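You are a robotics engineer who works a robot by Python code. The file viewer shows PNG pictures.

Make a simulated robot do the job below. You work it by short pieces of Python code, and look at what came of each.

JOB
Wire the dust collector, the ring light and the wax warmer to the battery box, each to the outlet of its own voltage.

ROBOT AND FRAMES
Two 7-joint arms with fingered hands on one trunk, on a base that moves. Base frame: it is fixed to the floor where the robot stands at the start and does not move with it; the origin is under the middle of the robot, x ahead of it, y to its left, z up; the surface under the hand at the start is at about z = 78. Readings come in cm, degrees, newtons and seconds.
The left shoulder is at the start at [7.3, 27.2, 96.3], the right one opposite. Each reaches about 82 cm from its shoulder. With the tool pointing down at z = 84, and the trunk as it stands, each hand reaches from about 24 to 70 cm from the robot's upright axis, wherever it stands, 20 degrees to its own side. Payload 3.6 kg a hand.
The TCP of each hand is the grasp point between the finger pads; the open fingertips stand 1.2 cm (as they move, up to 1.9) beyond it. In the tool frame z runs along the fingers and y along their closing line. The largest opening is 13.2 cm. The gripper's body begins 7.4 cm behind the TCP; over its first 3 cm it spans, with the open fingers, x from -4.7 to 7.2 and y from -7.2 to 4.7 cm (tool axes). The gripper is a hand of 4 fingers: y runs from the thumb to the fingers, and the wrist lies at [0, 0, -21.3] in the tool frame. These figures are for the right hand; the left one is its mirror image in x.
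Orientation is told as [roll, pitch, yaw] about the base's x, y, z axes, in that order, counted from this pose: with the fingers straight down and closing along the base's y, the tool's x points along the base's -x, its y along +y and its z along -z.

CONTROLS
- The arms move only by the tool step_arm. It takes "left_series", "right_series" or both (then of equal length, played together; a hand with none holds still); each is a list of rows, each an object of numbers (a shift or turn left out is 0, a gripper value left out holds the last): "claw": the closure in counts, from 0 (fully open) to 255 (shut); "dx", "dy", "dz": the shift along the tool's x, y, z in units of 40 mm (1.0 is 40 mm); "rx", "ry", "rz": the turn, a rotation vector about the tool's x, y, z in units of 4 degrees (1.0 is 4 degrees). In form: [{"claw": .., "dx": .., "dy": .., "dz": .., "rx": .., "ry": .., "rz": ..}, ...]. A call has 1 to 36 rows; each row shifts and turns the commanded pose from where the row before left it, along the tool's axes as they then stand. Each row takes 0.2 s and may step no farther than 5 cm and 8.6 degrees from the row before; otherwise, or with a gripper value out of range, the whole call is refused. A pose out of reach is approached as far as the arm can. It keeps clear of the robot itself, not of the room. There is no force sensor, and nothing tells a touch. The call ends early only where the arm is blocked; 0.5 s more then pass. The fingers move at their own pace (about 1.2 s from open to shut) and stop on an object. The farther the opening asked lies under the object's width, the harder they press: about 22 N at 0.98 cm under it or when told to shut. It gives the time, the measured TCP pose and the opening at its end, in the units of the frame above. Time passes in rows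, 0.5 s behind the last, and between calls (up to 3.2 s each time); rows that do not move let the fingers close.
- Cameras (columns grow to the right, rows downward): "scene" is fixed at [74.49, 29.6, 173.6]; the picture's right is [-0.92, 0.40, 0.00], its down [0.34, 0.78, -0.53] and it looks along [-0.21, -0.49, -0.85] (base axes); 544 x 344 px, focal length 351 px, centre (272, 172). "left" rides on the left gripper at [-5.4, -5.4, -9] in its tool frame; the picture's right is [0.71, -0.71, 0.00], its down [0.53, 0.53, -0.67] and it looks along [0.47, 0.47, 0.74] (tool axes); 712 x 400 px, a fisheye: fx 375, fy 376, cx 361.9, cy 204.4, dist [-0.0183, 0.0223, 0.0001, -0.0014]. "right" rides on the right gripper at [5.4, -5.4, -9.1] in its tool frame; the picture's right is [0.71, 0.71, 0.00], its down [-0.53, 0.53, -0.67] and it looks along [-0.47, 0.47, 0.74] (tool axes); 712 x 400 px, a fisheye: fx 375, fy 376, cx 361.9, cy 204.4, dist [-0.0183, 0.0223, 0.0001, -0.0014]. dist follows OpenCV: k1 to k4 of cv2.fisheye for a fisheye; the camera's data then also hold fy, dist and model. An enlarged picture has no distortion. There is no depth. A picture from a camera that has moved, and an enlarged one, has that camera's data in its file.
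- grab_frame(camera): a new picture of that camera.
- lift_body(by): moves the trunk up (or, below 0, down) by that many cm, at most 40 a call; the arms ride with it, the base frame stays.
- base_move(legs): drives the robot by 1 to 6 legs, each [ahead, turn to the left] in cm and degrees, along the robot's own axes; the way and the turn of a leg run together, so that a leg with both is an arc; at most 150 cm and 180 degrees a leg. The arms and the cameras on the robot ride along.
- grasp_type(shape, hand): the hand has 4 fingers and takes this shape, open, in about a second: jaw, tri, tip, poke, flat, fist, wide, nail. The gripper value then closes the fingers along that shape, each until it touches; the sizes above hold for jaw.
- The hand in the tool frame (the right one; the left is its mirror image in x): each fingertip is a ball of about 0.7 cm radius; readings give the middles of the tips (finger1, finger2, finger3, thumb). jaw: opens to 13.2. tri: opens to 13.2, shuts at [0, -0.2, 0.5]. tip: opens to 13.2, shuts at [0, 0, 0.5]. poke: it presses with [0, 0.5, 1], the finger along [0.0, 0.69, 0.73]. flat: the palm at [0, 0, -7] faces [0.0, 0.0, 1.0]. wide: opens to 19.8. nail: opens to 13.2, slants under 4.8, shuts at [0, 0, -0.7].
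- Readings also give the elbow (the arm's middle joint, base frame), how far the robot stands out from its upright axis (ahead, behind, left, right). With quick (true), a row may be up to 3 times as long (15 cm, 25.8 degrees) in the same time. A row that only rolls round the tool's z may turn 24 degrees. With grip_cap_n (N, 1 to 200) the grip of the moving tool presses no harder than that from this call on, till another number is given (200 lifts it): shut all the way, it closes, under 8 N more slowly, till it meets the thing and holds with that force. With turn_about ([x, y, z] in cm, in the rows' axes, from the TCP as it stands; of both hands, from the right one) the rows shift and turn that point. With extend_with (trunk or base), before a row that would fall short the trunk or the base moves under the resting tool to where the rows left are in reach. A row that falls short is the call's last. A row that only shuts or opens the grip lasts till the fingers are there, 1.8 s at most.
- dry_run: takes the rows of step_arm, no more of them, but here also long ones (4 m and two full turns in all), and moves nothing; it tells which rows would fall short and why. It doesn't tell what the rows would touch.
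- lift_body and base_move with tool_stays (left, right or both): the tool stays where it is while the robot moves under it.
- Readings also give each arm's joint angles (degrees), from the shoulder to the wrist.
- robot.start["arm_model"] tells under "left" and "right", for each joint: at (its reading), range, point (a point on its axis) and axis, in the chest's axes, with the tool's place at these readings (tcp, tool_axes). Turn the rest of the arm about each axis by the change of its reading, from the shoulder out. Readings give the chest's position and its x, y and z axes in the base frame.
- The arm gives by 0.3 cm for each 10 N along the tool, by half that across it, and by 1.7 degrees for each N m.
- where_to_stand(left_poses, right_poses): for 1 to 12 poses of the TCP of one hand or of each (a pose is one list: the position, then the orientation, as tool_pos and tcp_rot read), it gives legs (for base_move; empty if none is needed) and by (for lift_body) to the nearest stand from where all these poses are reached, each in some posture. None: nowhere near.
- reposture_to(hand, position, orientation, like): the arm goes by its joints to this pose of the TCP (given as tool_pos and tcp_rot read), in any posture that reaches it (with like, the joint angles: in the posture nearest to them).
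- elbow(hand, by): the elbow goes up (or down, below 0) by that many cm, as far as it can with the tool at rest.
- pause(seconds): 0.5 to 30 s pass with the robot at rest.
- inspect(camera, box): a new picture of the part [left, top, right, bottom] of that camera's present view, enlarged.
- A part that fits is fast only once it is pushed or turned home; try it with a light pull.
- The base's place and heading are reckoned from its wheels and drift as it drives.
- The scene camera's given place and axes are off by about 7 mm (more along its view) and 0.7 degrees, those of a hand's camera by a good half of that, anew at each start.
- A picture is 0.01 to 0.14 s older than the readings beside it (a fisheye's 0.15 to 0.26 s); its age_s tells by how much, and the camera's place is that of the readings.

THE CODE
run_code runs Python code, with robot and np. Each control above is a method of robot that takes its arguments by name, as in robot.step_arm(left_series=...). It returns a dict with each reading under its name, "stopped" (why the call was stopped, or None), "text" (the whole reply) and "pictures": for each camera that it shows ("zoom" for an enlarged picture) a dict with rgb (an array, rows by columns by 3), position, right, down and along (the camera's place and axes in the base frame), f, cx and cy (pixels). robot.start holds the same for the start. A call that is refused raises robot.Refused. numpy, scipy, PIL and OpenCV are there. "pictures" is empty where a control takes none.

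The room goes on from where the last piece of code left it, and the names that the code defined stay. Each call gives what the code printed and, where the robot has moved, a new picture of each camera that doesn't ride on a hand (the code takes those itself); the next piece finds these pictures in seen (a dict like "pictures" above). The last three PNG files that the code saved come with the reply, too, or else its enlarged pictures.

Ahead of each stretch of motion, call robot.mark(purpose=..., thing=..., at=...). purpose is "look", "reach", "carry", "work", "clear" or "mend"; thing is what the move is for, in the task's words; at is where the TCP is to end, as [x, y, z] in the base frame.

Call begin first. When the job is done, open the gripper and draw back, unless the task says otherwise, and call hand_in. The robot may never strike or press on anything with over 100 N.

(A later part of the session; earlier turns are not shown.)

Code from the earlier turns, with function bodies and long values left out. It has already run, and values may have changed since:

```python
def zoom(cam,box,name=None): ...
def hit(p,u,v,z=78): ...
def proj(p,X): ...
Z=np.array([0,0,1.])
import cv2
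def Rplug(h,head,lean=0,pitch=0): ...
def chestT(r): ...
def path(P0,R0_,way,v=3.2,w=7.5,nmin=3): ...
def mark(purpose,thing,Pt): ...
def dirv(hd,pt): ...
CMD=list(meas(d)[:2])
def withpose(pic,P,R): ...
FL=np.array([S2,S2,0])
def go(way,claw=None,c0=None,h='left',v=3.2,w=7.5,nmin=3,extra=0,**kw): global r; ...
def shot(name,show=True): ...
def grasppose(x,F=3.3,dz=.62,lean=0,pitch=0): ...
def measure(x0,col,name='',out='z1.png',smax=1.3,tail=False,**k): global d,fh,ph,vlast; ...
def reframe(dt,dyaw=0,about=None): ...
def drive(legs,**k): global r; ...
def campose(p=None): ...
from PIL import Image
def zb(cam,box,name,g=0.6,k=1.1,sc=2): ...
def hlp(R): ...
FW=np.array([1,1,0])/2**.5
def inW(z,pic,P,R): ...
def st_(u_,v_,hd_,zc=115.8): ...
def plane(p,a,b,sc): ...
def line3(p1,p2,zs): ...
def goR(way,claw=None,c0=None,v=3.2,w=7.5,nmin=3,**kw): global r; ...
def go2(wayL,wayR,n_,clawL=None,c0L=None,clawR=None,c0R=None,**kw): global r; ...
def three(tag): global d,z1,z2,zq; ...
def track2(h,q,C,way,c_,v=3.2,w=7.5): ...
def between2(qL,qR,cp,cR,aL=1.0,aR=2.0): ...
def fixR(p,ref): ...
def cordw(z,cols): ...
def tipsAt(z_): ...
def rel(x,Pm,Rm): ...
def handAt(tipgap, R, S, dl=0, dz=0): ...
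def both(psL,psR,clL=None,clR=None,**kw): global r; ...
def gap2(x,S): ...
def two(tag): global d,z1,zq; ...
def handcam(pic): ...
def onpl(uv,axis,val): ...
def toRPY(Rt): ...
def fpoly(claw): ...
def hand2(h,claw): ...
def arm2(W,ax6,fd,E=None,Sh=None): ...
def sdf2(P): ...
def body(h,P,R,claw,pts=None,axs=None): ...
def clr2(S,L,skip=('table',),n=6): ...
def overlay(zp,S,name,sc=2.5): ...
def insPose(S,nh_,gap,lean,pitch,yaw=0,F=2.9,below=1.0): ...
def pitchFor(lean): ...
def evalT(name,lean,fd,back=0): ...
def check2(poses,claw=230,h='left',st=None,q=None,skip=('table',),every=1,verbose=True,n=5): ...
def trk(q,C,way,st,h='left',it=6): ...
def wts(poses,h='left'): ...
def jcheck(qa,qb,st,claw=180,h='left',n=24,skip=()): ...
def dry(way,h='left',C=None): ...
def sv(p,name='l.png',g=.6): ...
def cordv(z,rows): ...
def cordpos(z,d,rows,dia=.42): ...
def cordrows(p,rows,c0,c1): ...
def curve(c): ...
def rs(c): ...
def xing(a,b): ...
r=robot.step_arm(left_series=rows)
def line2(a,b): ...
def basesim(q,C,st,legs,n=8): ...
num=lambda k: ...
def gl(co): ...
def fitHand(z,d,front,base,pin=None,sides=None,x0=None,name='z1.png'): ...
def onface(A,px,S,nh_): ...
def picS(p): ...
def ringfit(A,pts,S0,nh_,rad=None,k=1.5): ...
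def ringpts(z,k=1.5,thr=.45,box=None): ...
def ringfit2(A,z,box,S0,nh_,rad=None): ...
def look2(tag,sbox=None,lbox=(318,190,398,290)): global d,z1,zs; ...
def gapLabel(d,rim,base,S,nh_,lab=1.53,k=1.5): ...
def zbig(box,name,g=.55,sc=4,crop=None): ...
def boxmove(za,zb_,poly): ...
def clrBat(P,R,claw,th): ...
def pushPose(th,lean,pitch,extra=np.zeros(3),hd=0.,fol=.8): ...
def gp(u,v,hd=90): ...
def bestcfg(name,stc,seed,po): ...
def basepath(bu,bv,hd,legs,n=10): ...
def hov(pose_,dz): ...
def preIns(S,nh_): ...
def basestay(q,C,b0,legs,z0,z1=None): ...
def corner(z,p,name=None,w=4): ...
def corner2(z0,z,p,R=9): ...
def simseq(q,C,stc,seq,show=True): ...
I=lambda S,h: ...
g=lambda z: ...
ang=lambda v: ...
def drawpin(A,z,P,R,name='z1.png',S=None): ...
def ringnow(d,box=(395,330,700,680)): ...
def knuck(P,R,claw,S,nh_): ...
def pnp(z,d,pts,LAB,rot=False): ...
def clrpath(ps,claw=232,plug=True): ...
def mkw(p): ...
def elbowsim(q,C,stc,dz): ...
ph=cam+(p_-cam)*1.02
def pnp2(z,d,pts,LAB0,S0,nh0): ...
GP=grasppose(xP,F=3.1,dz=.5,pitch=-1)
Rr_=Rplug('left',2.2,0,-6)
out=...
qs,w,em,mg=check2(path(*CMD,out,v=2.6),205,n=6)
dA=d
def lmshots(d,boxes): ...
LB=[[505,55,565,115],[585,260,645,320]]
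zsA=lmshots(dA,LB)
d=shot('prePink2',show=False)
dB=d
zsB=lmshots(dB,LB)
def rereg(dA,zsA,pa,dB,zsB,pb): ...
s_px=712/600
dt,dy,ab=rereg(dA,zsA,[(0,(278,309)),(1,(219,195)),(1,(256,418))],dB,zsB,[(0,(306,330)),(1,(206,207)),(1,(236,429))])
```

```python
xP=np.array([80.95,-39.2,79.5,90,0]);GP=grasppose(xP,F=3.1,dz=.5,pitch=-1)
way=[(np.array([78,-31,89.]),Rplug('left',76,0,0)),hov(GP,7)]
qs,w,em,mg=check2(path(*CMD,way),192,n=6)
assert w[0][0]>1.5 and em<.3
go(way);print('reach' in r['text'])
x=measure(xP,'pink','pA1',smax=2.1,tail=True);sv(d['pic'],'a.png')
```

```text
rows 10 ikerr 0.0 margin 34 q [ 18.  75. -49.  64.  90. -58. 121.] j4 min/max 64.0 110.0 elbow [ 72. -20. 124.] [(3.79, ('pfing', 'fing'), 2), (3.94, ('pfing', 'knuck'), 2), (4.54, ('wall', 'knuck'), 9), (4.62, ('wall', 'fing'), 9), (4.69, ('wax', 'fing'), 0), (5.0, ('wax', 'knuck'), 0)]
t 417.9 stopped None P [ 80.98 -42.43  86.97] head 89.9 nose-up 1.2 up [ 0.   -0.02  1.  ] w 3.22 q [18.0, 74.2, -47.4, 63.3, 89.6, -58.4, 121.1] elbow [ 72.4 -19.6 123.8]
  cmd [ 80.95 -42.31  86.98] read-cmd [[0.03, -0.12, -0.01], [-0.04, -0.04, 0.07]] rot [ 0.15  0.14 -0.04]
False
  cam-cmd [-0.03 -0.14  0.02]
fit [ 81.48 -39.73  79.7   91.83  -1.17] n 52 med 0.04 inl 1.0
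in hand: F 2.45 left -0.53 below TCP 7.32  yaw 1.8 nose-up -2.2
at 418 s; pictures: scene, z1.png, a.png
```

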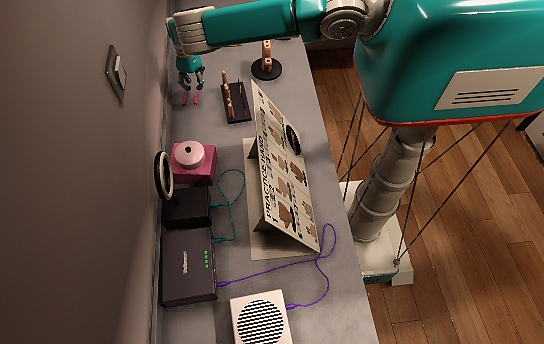

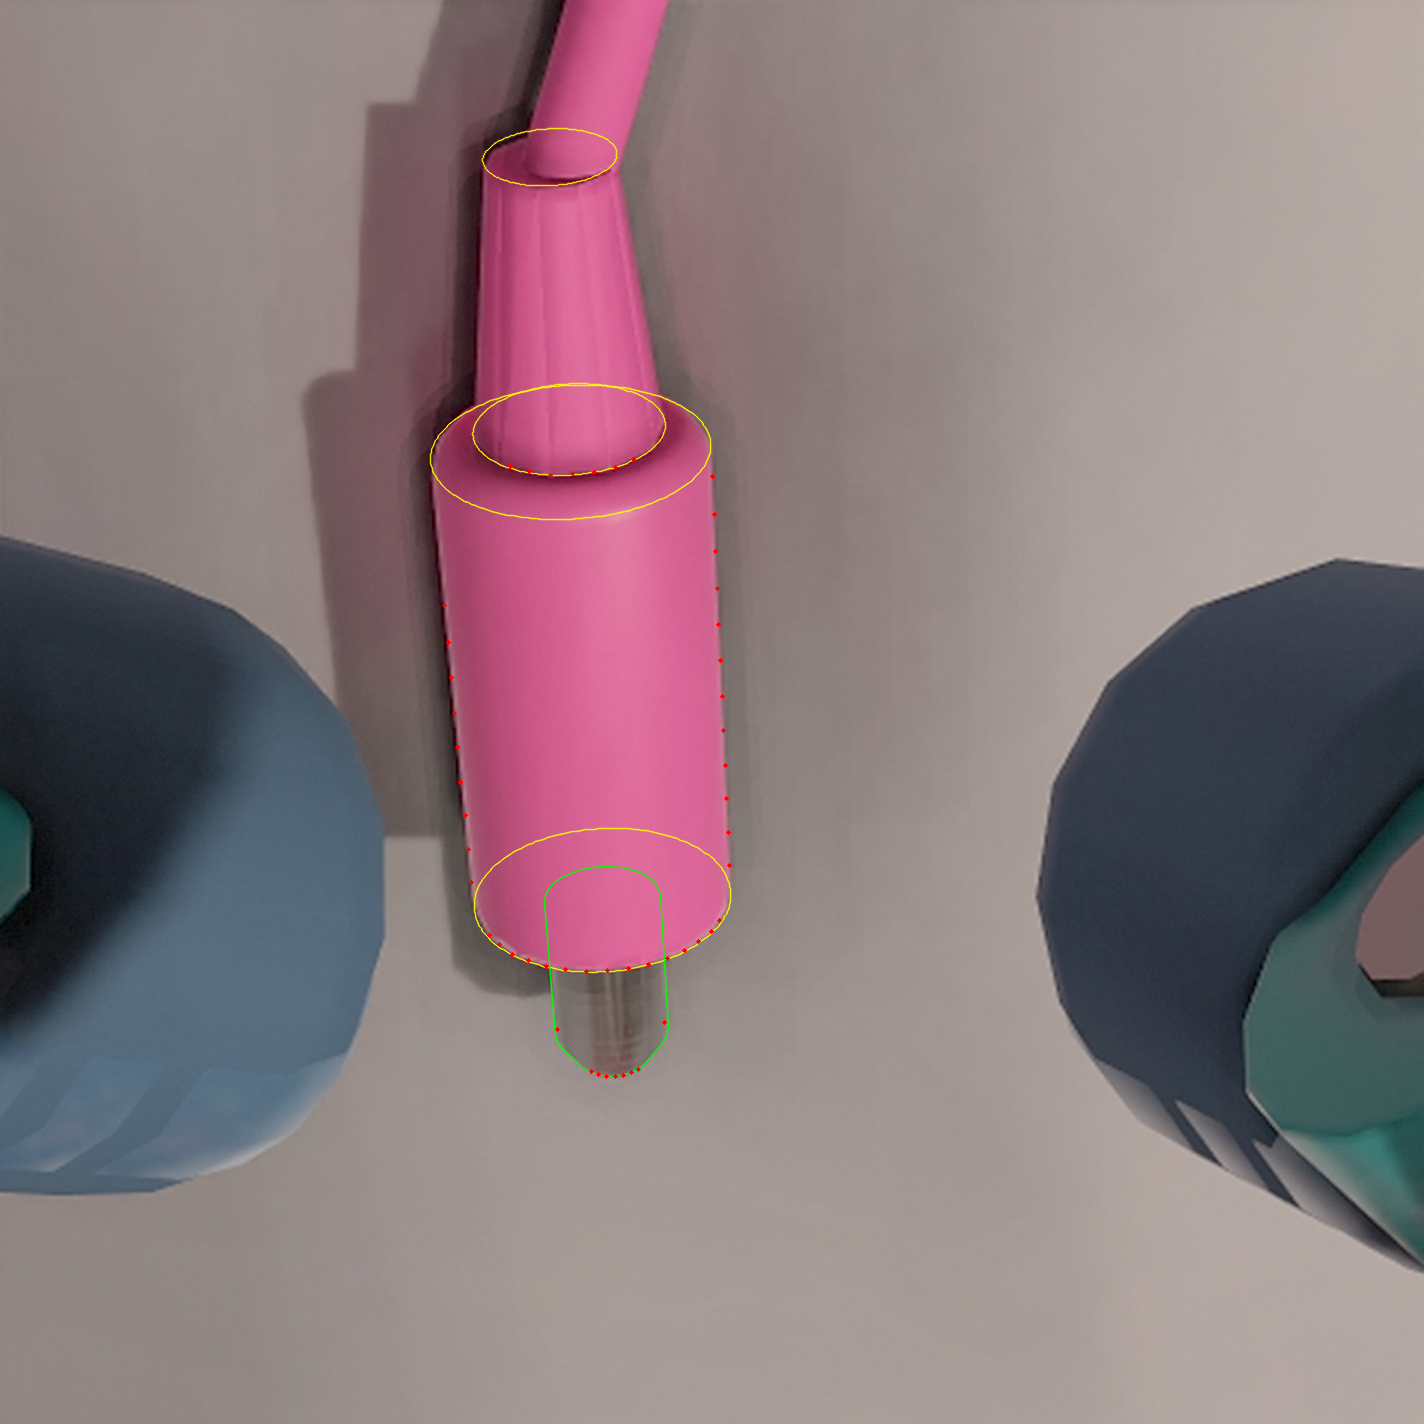

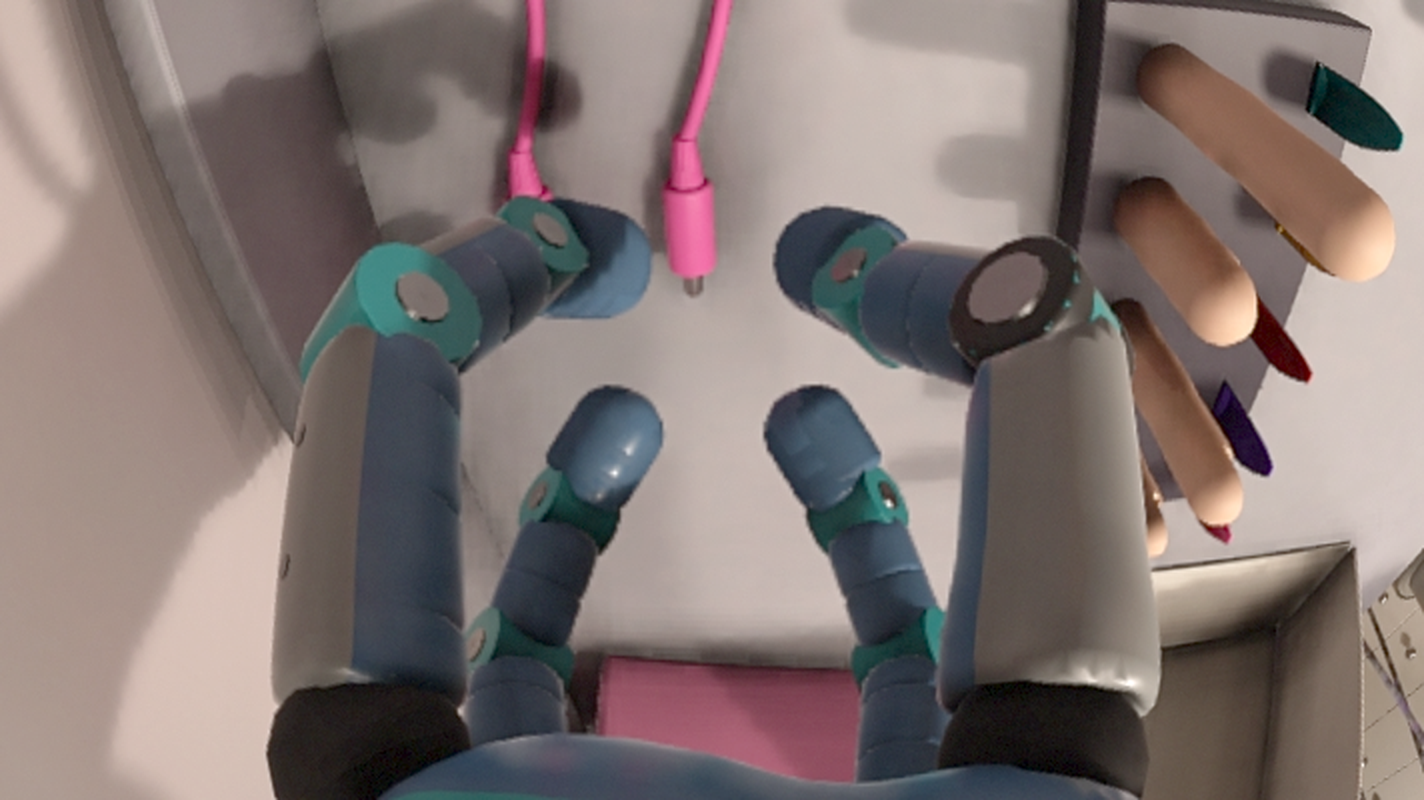

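```python
print('backsplash',hit(d['v'],345/2,120/2,78.9).round(2),hit(d['v'],378/2,240/2,78.9).round(2),'B tail',hit(d['v'],521/2,152/2,79.5).round(2))
xx=np.array([81.48,-39.68,79.5,91.8,0])
G=grasppose(xx,F=3.12,dz=.5,pitch=-1)
way=[(G[0]+[0,0,3.5],G[1]),(G[0]+[0,0,.65],G[1])]
qs,w,em,mg=check2(path(*CMD,way,v=1.8),192)
assert w[0][0]>1 and em<.3
go(way,v=1.8)
x=measure(xx,'pink','pA2',smax=2.1,tail=True)
print(r['left_fingertips'],'reach' in r['text'])
```

```text
backsplash [ 90.23 -44.04  78.9 ] [ 90.18 -40.43  78.9 ] B tail [ 85.5  -42.93  79.5 ]
rows 6 ikerr 0.01 margin 41 q [ 22.  62. -49.  43.  89. -56. 112.] j4 min/max 43.0 62.0 elbow [ 69. -23. 119.] [(2.72, ('wall', 'knuck'), 3), (2.99, ('wall', 'fing'), 3), (3.79, ('wall', 'palm'), 5), (4.2, ('wall', 'wrist'), 5), (5.94, ('wall', 'cam'), 5)]
t 419.5 stopped None P [ 81.46 -42.98  80.43] head 91.6 nose-up 1.4 up [ 0.   -0.03  1.  ] w 3.22 q [21.7, 61.5, -48.0, 43.4, 88.3, -56.1, 112.3] elbow [ 69.3 -22.9 118.4]
  cmd [ 81.58 -42.81  80.63] read-cmd [[-0.12, -0.17, -0.2], [-0.11, 0.02, 0.05]] rot [ 0.34  0.04 -0.17]
  cam-cmd [-0.11 -0.15 -0.06]
fit [ 81.47 -39.59  79.42  91.74  -0.81] n 47 med 0.36 inl 0.79
in hand: F 3.19 left 0.00 below TCP 1.26  yaw -0.1 nose-up -1.8
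[[-2.32, 0.03, 0.46], [0.0, 2.18, 0.51], [2.29, -0.05, 0.5], [0.01, -2.32, 0.46]] False
at 420 s; pictures: scene, z1.png
```

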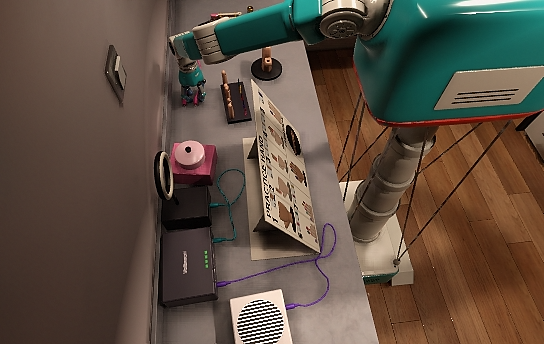

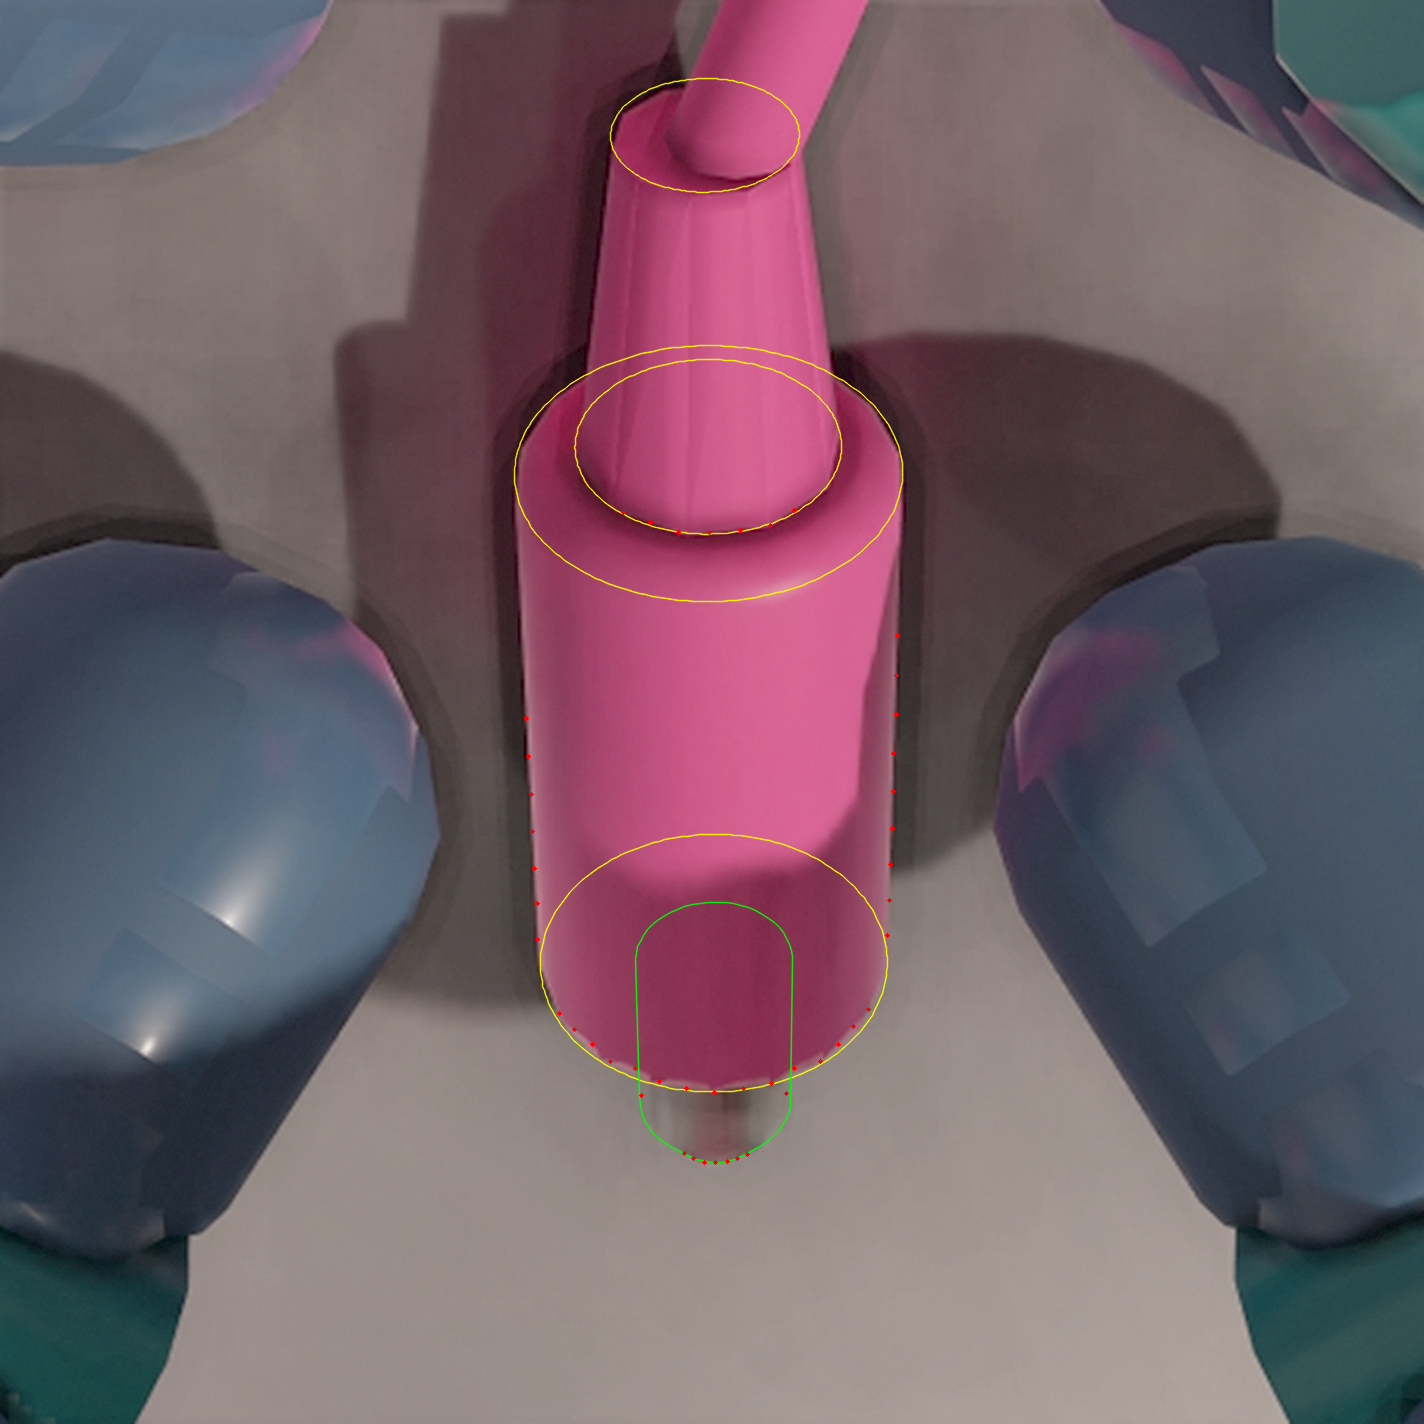

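```python
f_=dirv(91.8,0);l_=np.cross(Z,f_)
Pg=CMD[0]+.0*l_+.06*f_;Pg[2]=79.98;Rg=Rplug('left',91.8,0,-1)
go([(Pg,Rg)],v=.4)
x=measure(x,'pink','pA3',smax=2.1,tail=True,out=None);print(r['left_fingertips'])
assert abs(ph@np.cross([0,0,-1.],FL))<.12 and 3.0<ph@FL<3.28 and ph[2]<.8
go([(Pg,Rg)],claw=205,c0=200,nmin=1)
go([(Pg,Rg)],claw=232,c0=232,nmin=3,grip_cap_n=7)
print(r['left_fingertips'])
mark('carry','pink cord (first plug) to the 24 V outlet',np.array([69.6,17.6,83.2]))
go([(Pg+[-0.1,0.4,2.5],Rg)],v=.8)
d=shot('pA4',show=False);zh=zb('left',[318,160,398,260],'z2.png',g=0.5,k=1.2,sc=1.5)
print(r['left_fingertips']);sv(d['pic'],'a.png')
```

```text
t 420.8 stopped None P [ 81.57 -42.98  80.14] head 91.5 nose-up 1.1 up [ 0.   -0.02  1.  ] w 3.25 q [22.1, 60.4, -47.8, 41.2, 88.6, -55.9, 110.7] elbow [ 68.7 -23.6 118.3]
  cmd [ 81.58 -42.75  79.98] read-cmd [[-0.0, -0.23, 0.16], [-0.1, 0.08, 0.29]] rot [ 0.1   0.15 -0.25]
  cam-cmd [-0.03 -0.24  0.13]
fit [ 81.49 -39.5   79.3   91.83  -0.62] n 48 med 0.34 inl 0.79
in hand: F 3.24 left -0.02 below TCP 0.74  yaw 0.0 nose-up -1.6
[[-2.23, -0.09, 0.49], [0.0, 2.18, 0.51], [2.29, -0.05, 0.5], [0.01, -2.32, 0.46]]
t 422.1 stopped None P [ 81.62 -42.88  80.19] head 91.6 nose-up 1.1 up [ 0.   -0.02  1.  ] w 2.57 q [22.1, 60.4, -47.8, 41.2, 88.4, -55.9, 110.8] elbow [ 68.5 -23.5 118.3]
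  cmd [ 81.58 -42.75  79.98] read-cmd [[0.04, -0.13, 0.21], [-0.03, 0.11, 0.29]] rot [ 0.14  0.01 -0.2 ]
t 423.2 stopped None P [ 81.68 -42.82  79.99] head 91.6 nose-up 1.3 up [-0.   -0.02  1.  ] w 1.51 q [22.2, 60.3, -47.9, 41.0, 88.4, -55.9, 110.8] elbow [ 69.  -23.5 118.1]
  cmd [ 81.58 -42.75  79.98] read-cmd [[0.1, -0.08, 0.01], [-0.01, 0.08, 0.22]] rot [ 0.24 -0.08 -0.18]
[[-1.13, -0.15, 0.37], [0.0, 1.55, 0.5], [1.4, -0.02, 0.47], [0.01, -0.95, 0.26]]
t 424.9 stopped None P [ 81.54 -42.37  82.33] head 91.6 nose-up 1.2 up [-0.   -0.02  1.  ] w 1.26 q [19.4, 66.0, -47.2, 51.1, 88.0, -56.8, 116.3] elbow [ 70.2 -21.5 120.3]
  cmd [ 81.48 -42.35  82.48] read-cmd [[0.06, -0.03, -0.15], [0.1, 0.19, 0.12]] rot [ 0.22 -0.03 -0.17]
  cam-cmd [-0.04 -0.09 -0.1 ]
[[-1.13, -0.15, 0.37], [0.04, 1.45, 0.51], [1.41, 0.01, 0.64], [0.06, -1.01, 0.43]]
at 425 s; pictures: scene, z2.png, a.png
```

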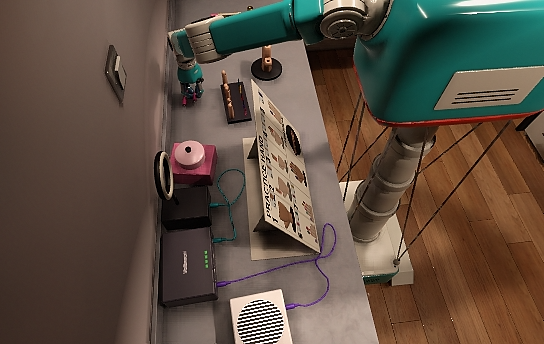

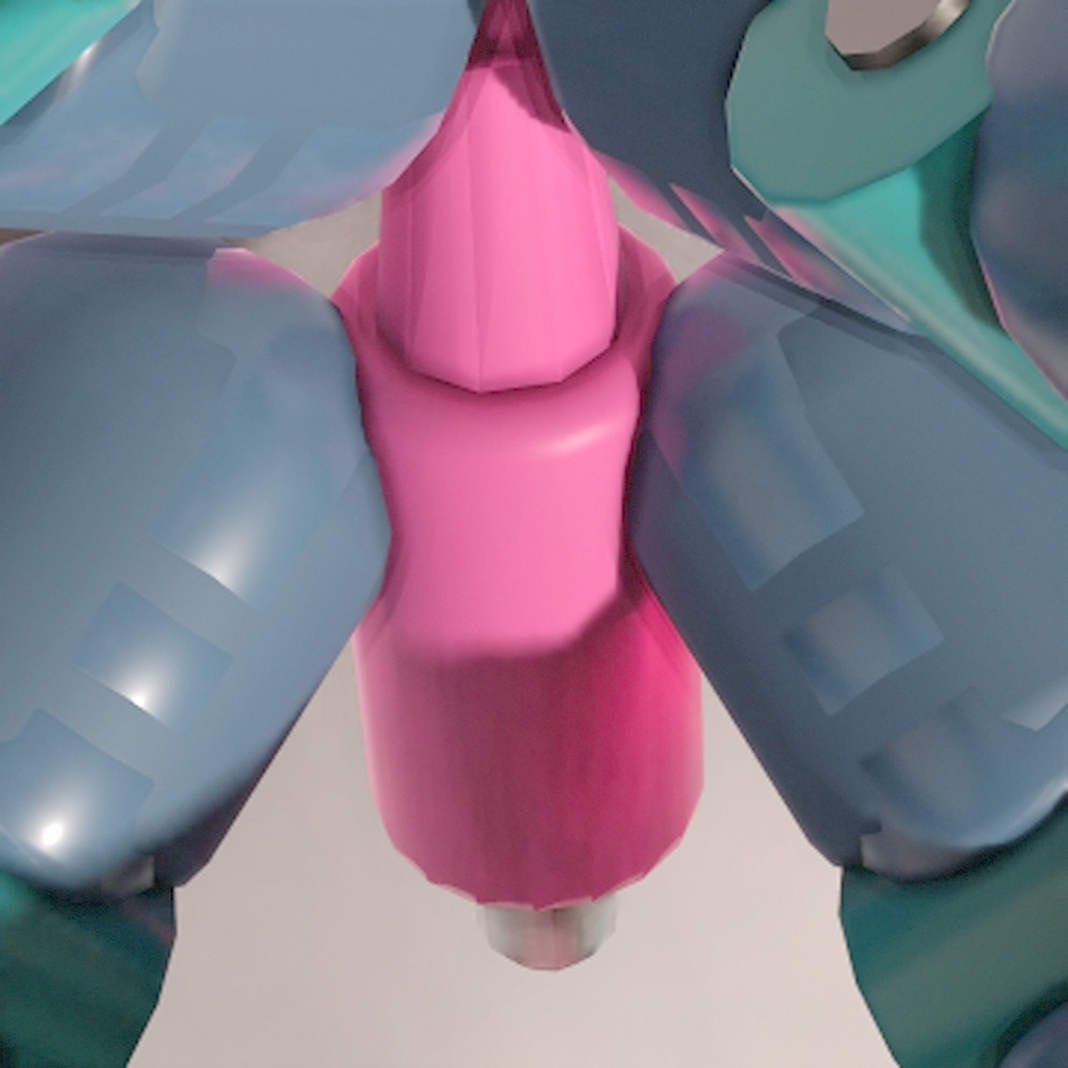

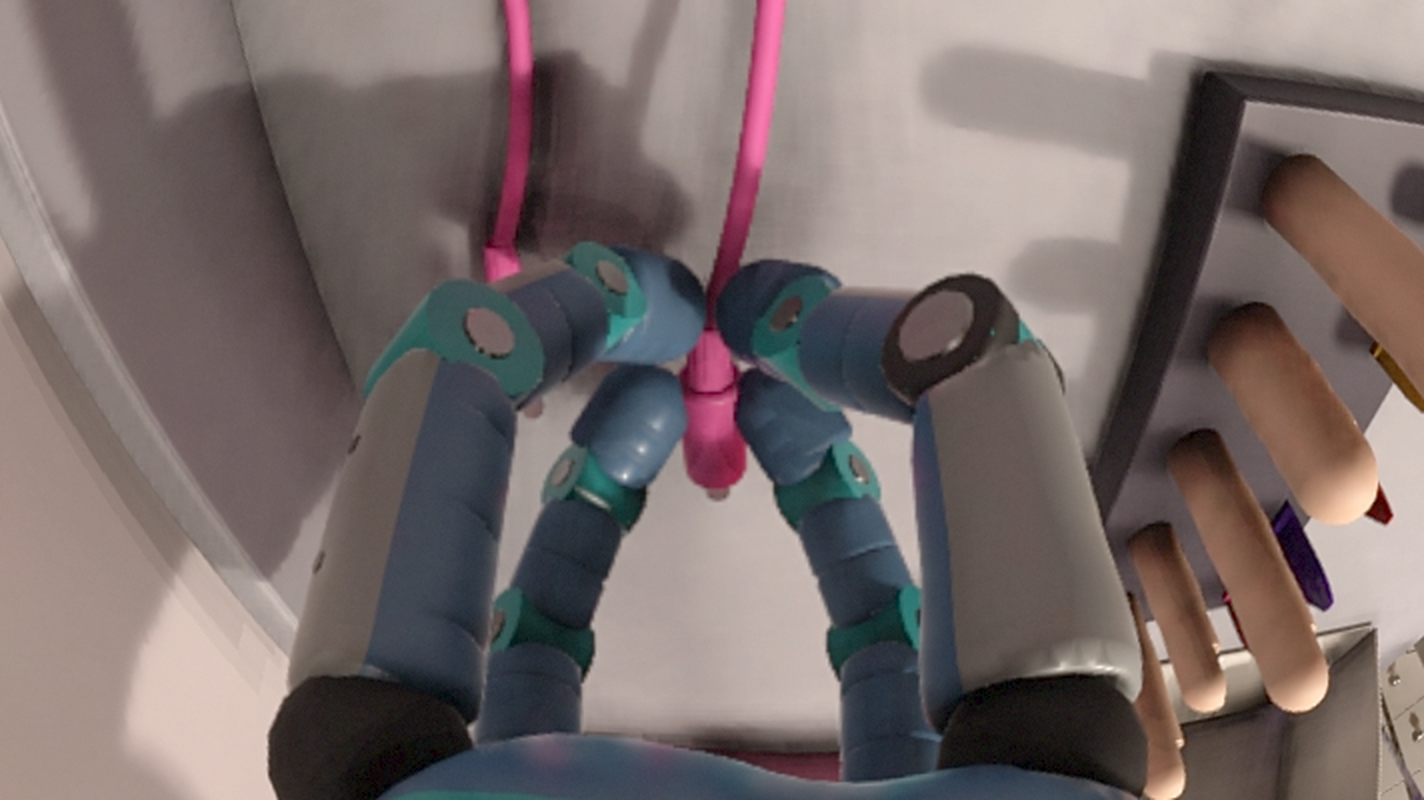

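```python
ph=FW*3.25+np.array([0,0,.95]);fh=FW.copy()
way=[(np.array([80.3,-38,86.]),Rplug('left',89,0,-1)),(np.array([76.5,-29,88.]),Rplug('left',80,0,0)),(np.array([73.0,-22,88.4]),Rplug('left',68,0,0))]
ps=path(*CMD,way,v=2.4);qs,w,em,mg=check2(ps,232,n=5);print(clrpath(ps))
stc=chestT(r);basestay(qs[-1],ps[-1],(stc[0][0],stc[0][1],ang(stc[1][:,0])),[[-27,0]],132.7)
assert w[0][0]>1.5 and em<.3 and clrpath(ps)[0]>1.1
go(way,v=2.4);print('reach' in r['text'])
d=shot('pA5',show=False);dA=d;sv(d['pic'],'z1.png')
def boxat(d,X,h=30):
    c=np.clip(proj(d['v'],np.array(X,float)),[h,h],[712-h,400-h]);return [int(c[0]-h),int(c[1]-h),int(c[0]+h),int(c[1]+h)]
LB=[boxat(d,[64.34,-14.93,79.1]),boxat(d,[64.2,13,79.1],36)];print(LB)
zsA=lmshots(dA,LB)
drive([[-27,0]],tool_stays='left')
d=shot('pA6',show=False);dB=d;zsB=lmshots(dB,LB)
Image.fromarray(np.vstack([np.hstack([cv2.resize(g(a),(600,600)),cv2.resize(g(b),(600,600))]) for a,b in zip(zsA,zsB)])).save('a.png')
sv(d['pic'],'z2.png');print(r['left_fingertips'])
```

```text
rows 12 ikerr 0.0 margin 34 q [-19. 101. -48. 110.  72. -24. 134.] j4 min/max 55.0 110.0 elbow [ 74. -11. 136.] [(3.44, ('wall', 'knuck'), 0), (3.54, ('pfing', 'knuck'), 7), (3.56, ('pfing', 'fing'), 8), (3.71, ('wall', 'fing'), 0), (4.56, ('wall', 'wrist'), 0)]
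(2.86, 'wax', 'plug', 11)
base [[-27, 0]] [ 14.5  16.3 -88.9] 132.7 stay u 30.5 mg 36 j6 -29 [ 25.  69. -46.  70.  79. -65. 114.] 0.0 E [ 70.   4. 122.]
t 427.8 stopped None P [ 72.95 -22.09  88.44] head 67.9 nose-up -0.3 up [0.   0.01 1.  ] w 1.28 q [-17.3, 101.1, -50.8, 109.9, 71.5, -22.9, 134.6] elbow [ 74.1 -11.3 136.4]
  cmd [ 73.  -22.   88.4] read-cmd [[-0.05, -0.09, 0.04], [-0.03, 0.03, 0.01]] rot [-0.22  0.06 -0.05]
False
  cam-cmd [ 0.05 -0.1   0.08]
[[503, 102, 563, 162], [506, 296, 578, 368]]
t 434.8 stopped None P [ 72.87 -22.29  88.31] head 67.9 nose-up -0.1 up [0. 0. 1.] w 1.18 q [24.9, 68.9, -46.3, 69.8, 79.4, -64.2, 113.4] elbow [ 70.2   3.6 122.6]
  base [  19.02   12.75 -105.1 ] [ 14.2  16.  132.9] read-cmd [[-0.13, -0.29, -0.09], [-0.15, -0.25, 0.05]] [-0.19  0.05 -0.04]
  cam-cmd [-0.09 -0.2   0.01]
[[-1.29, 0.01, 0.51], [0.03, 1.26, 0.41], [1.32, 0.04, 0.68], [0.03, -1.32, 0.44]]
at 435 s; pictures: scene, z1.png, a.png, z2.png
```

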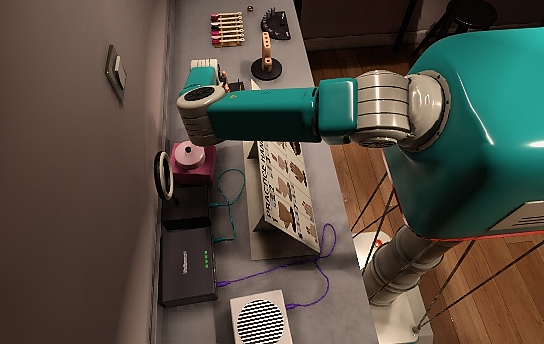

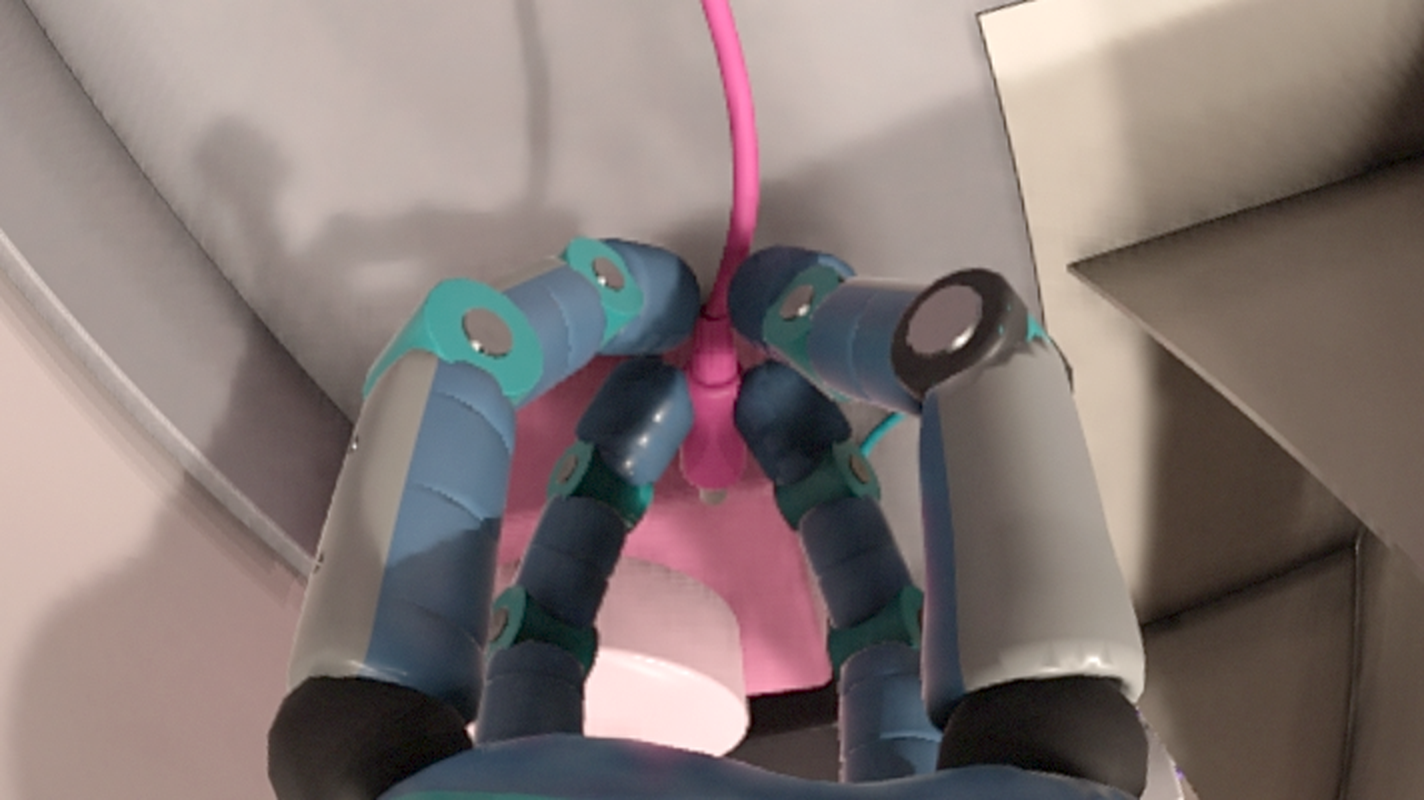

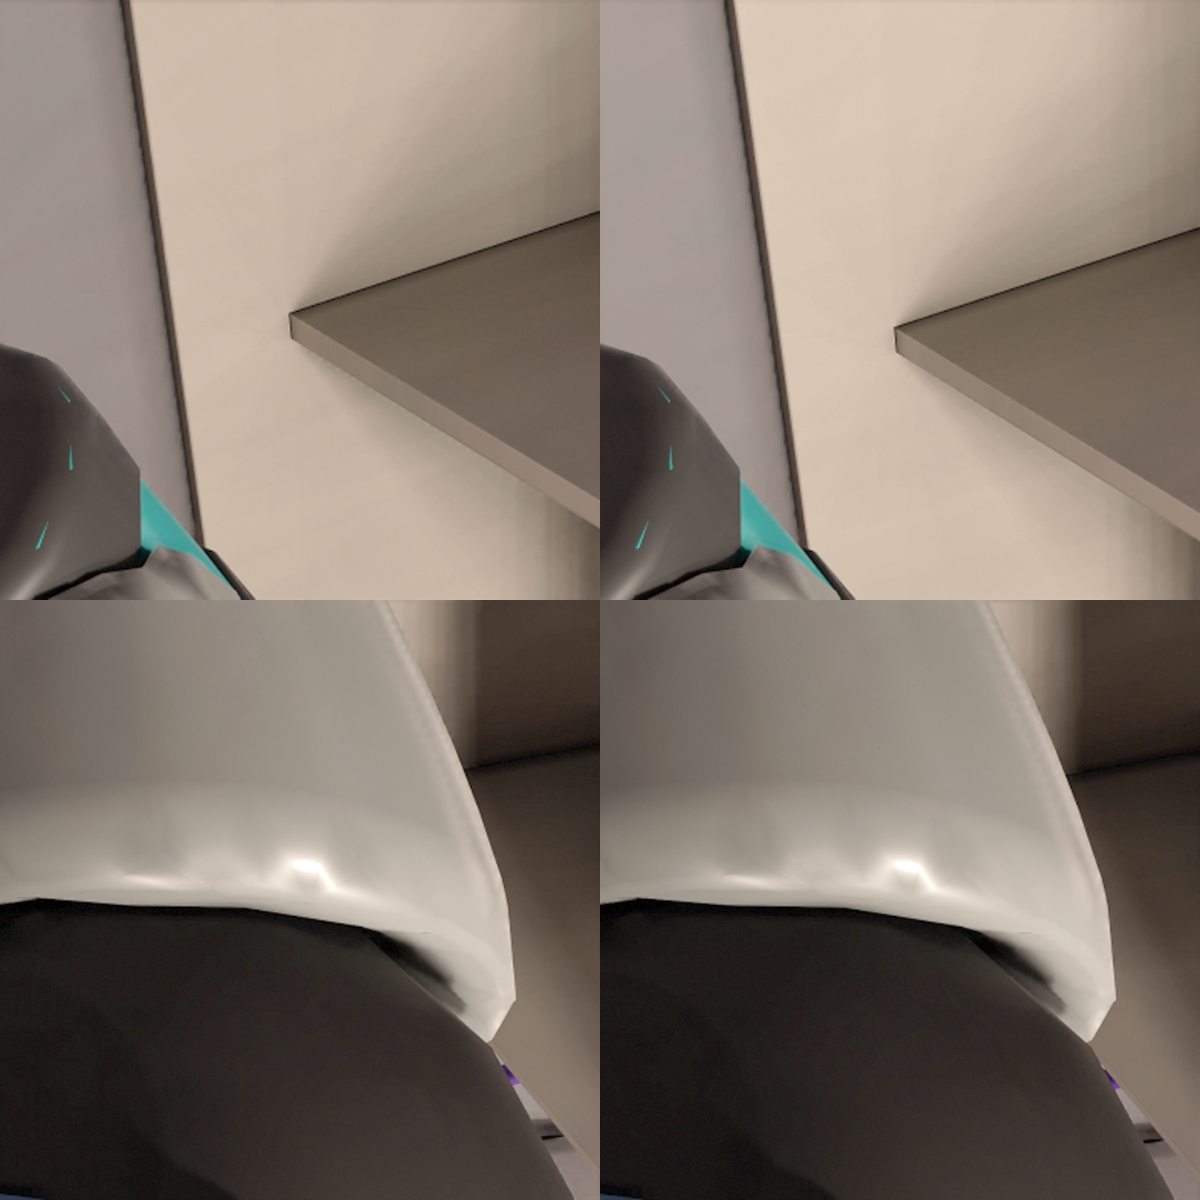

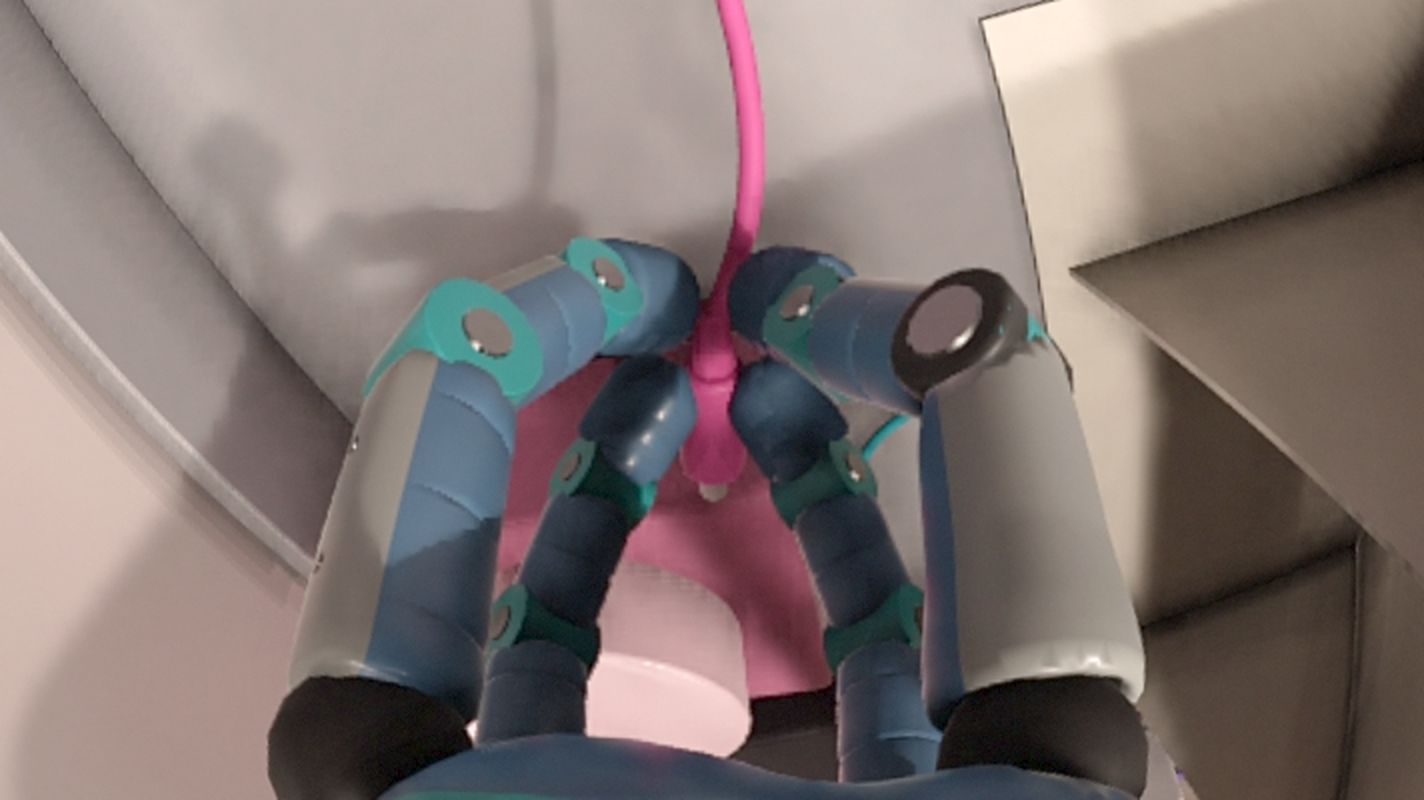

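```python
dt,dy,ab=rereg(dA,zsA,[(0,(290,314)),(0,(128,10))],dB,zsB,[(0,(295,329)),(0,(128,10))]) if False else (None,None,None)
A_=inW(zsA[0],dA['pic'],dA['meas'][2][2],dA['meas'][1]);B_=inW(zsB[0],dB['pic'],dB['meas'][2][2],dB['meas'][1])
pa=hit(A_,290*s_px,314*s_px,79.1);pb=hit(B_,295*s_px,329*s_px,79.1);print(pa,pb,pa-pb)
ea=hit(A_,203*s_px,545*s_px,79.1)-hit(A_,133*s_px,5*s_px,79.1);eb=hit(B_,204*s_px,545*s_px,79.1)-hit(B_,135*s_px,5*s_px,79.1);print(ang(ea),ang(eb))
va=withpose(dA['pic'],dA['meas'][2][2],dA['meas'][1]);vb=withpose(dB['pic'],dB['meas'][2][2],dB['meas'][1])
ca=hit(va,978/2,15/2,79.1);cb=hit(vb,981/2,20/2,79.1);print(ca,cb,ang(pa-ca),ang(pb-cb))
zh=zb('left',[318,140,398,260],'z2.png',g=0.5,k=1.2,sc=1.5)
zs=zb('scene',[165,60,265,160],'z3.png',.55,1.2,2)
```

```text
[ 64.36 -15.01  79.1 ] [ 64.22 -14.96  79.1 ] [ 0.14 -0.05  0.  ]
90.58311162801455 90.5072132558366
[ 65.53 -23.25  79.1 ] [ 65.37 -23.21  79.1 ] 98.07020987814884 97.9550443237008
at 435 s; pictures: z2.png, z3.png
```

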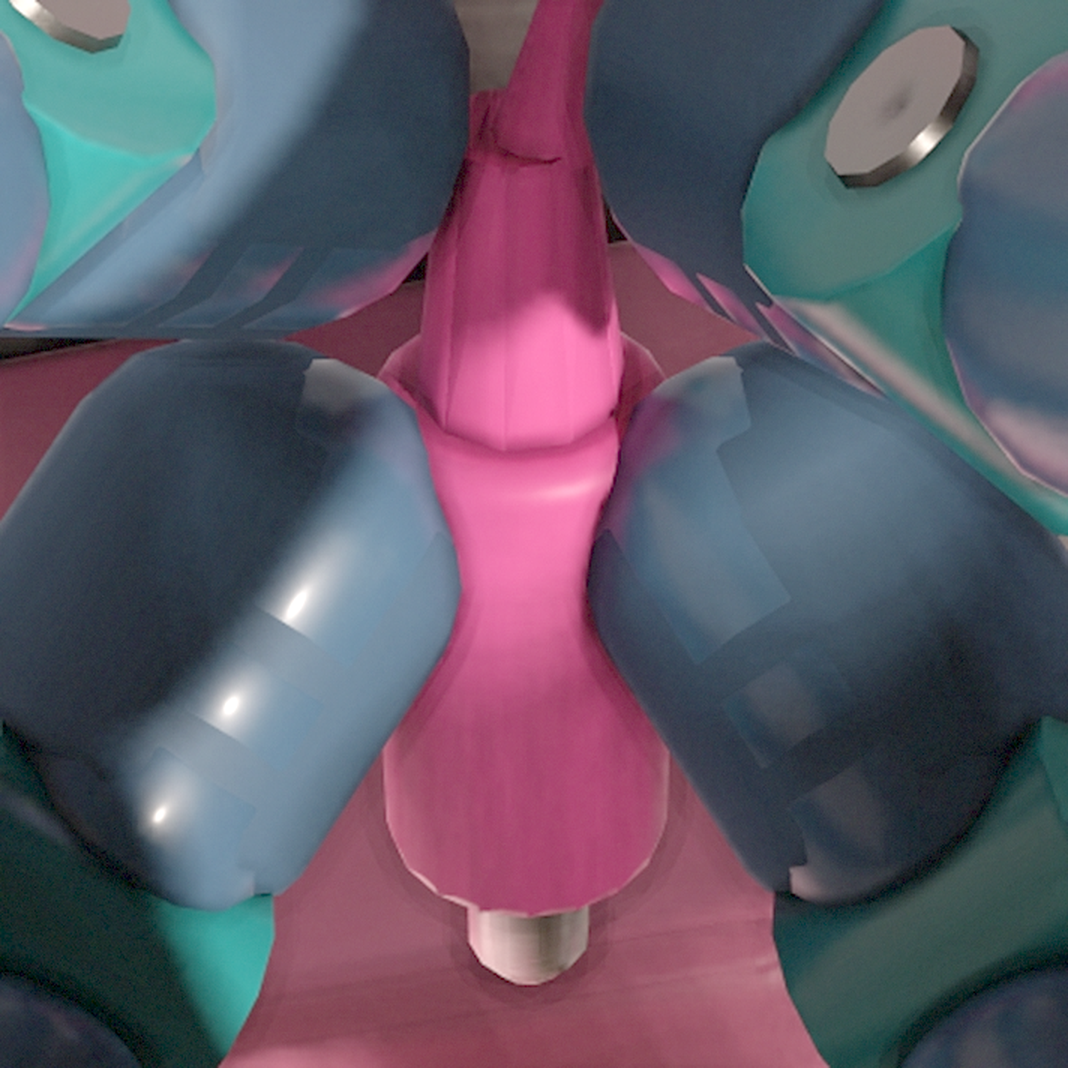

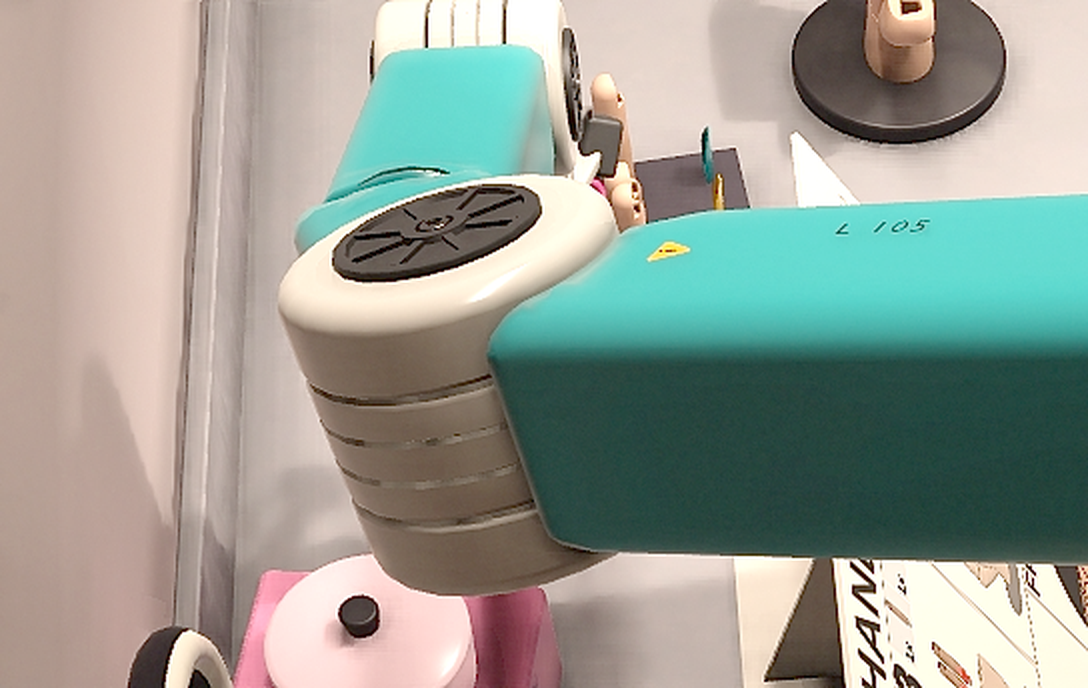

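```python
reframe(np.array([0.14,-0.05,0]),0.1,pb);CMD[:]=campose();print(CMD[0].round(2),hlp(CMD[1]).round(2))
pz=picS(zs);print([hit(pz,598/2,187/2,h_).round(1).tolist() for h_ in (79.1,81,83,85,87)])
zs2=zb('scene',[210,75,240,105],'z3.png',.55,1.2,2)
vb=withpose(dB['pic'],*CMD)
print([[hit(vb,a/2,b/2,h_).round(1).tolist() for h_ in (83,85,87)] for a,b in[(730,2),(750,150)]])
print('shadow',[hit(vb,a/2,b/2,78.9).round(1) for a,b in[(541,2),(546,120),(540,200)]])
front=[(386,812),(393,842),(410,870),(440,895),(478,909),(535,915),(580,907),(620,890),(648,862),(664,825)]
base=[(420,395),(442,428),(472,441),(505,450),(540,448),(573,443),(596,429),(616,413)]
sides=[(384,775),(668,770)]
dm=dict(d);dm['cmd']=tuple(CMD)
x,(p_,f_),A=fitHand(zh,dm,front,base,sides=sides)
```

```text
[ 73.07 -22.23  88.41] [68.07 -0.02  0.19]
[[70.5, -47.9, 79.1], [70.4, -45.9, 81.0], [70.2, -43.9, 83.0], [70.1, -41.8, 85.0], [69.9, -39.7, 87.0]]
[[[71.0, -26.4, 83.0], [70.9, -26.7, 85.0], [70.8, -27.1, 87.0]], [[71.8, -23.3, 83.0], [71.6, -24.1, 85.0], [71.4, -24.9, 87.0]]]
shadow [array([ 75.4, -27.5,  78.9]), array([ 76.8, -24.6,  78.9]), array([ 78.1, -22.6,  78.9])]
[ 74.16 -19.51  87.45  67.94   0.41] [1. 1. 1. 1. 0. 0. 0. 1. 1. 1. 3. 1. 1. 2. 0. 2. 2. 1. 1. 1.]
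in hand F 2.94 left 0.01 below 0.94 yaw -0.1 up 0.6
at 435 s; pictures: z3.png, z1.png
```

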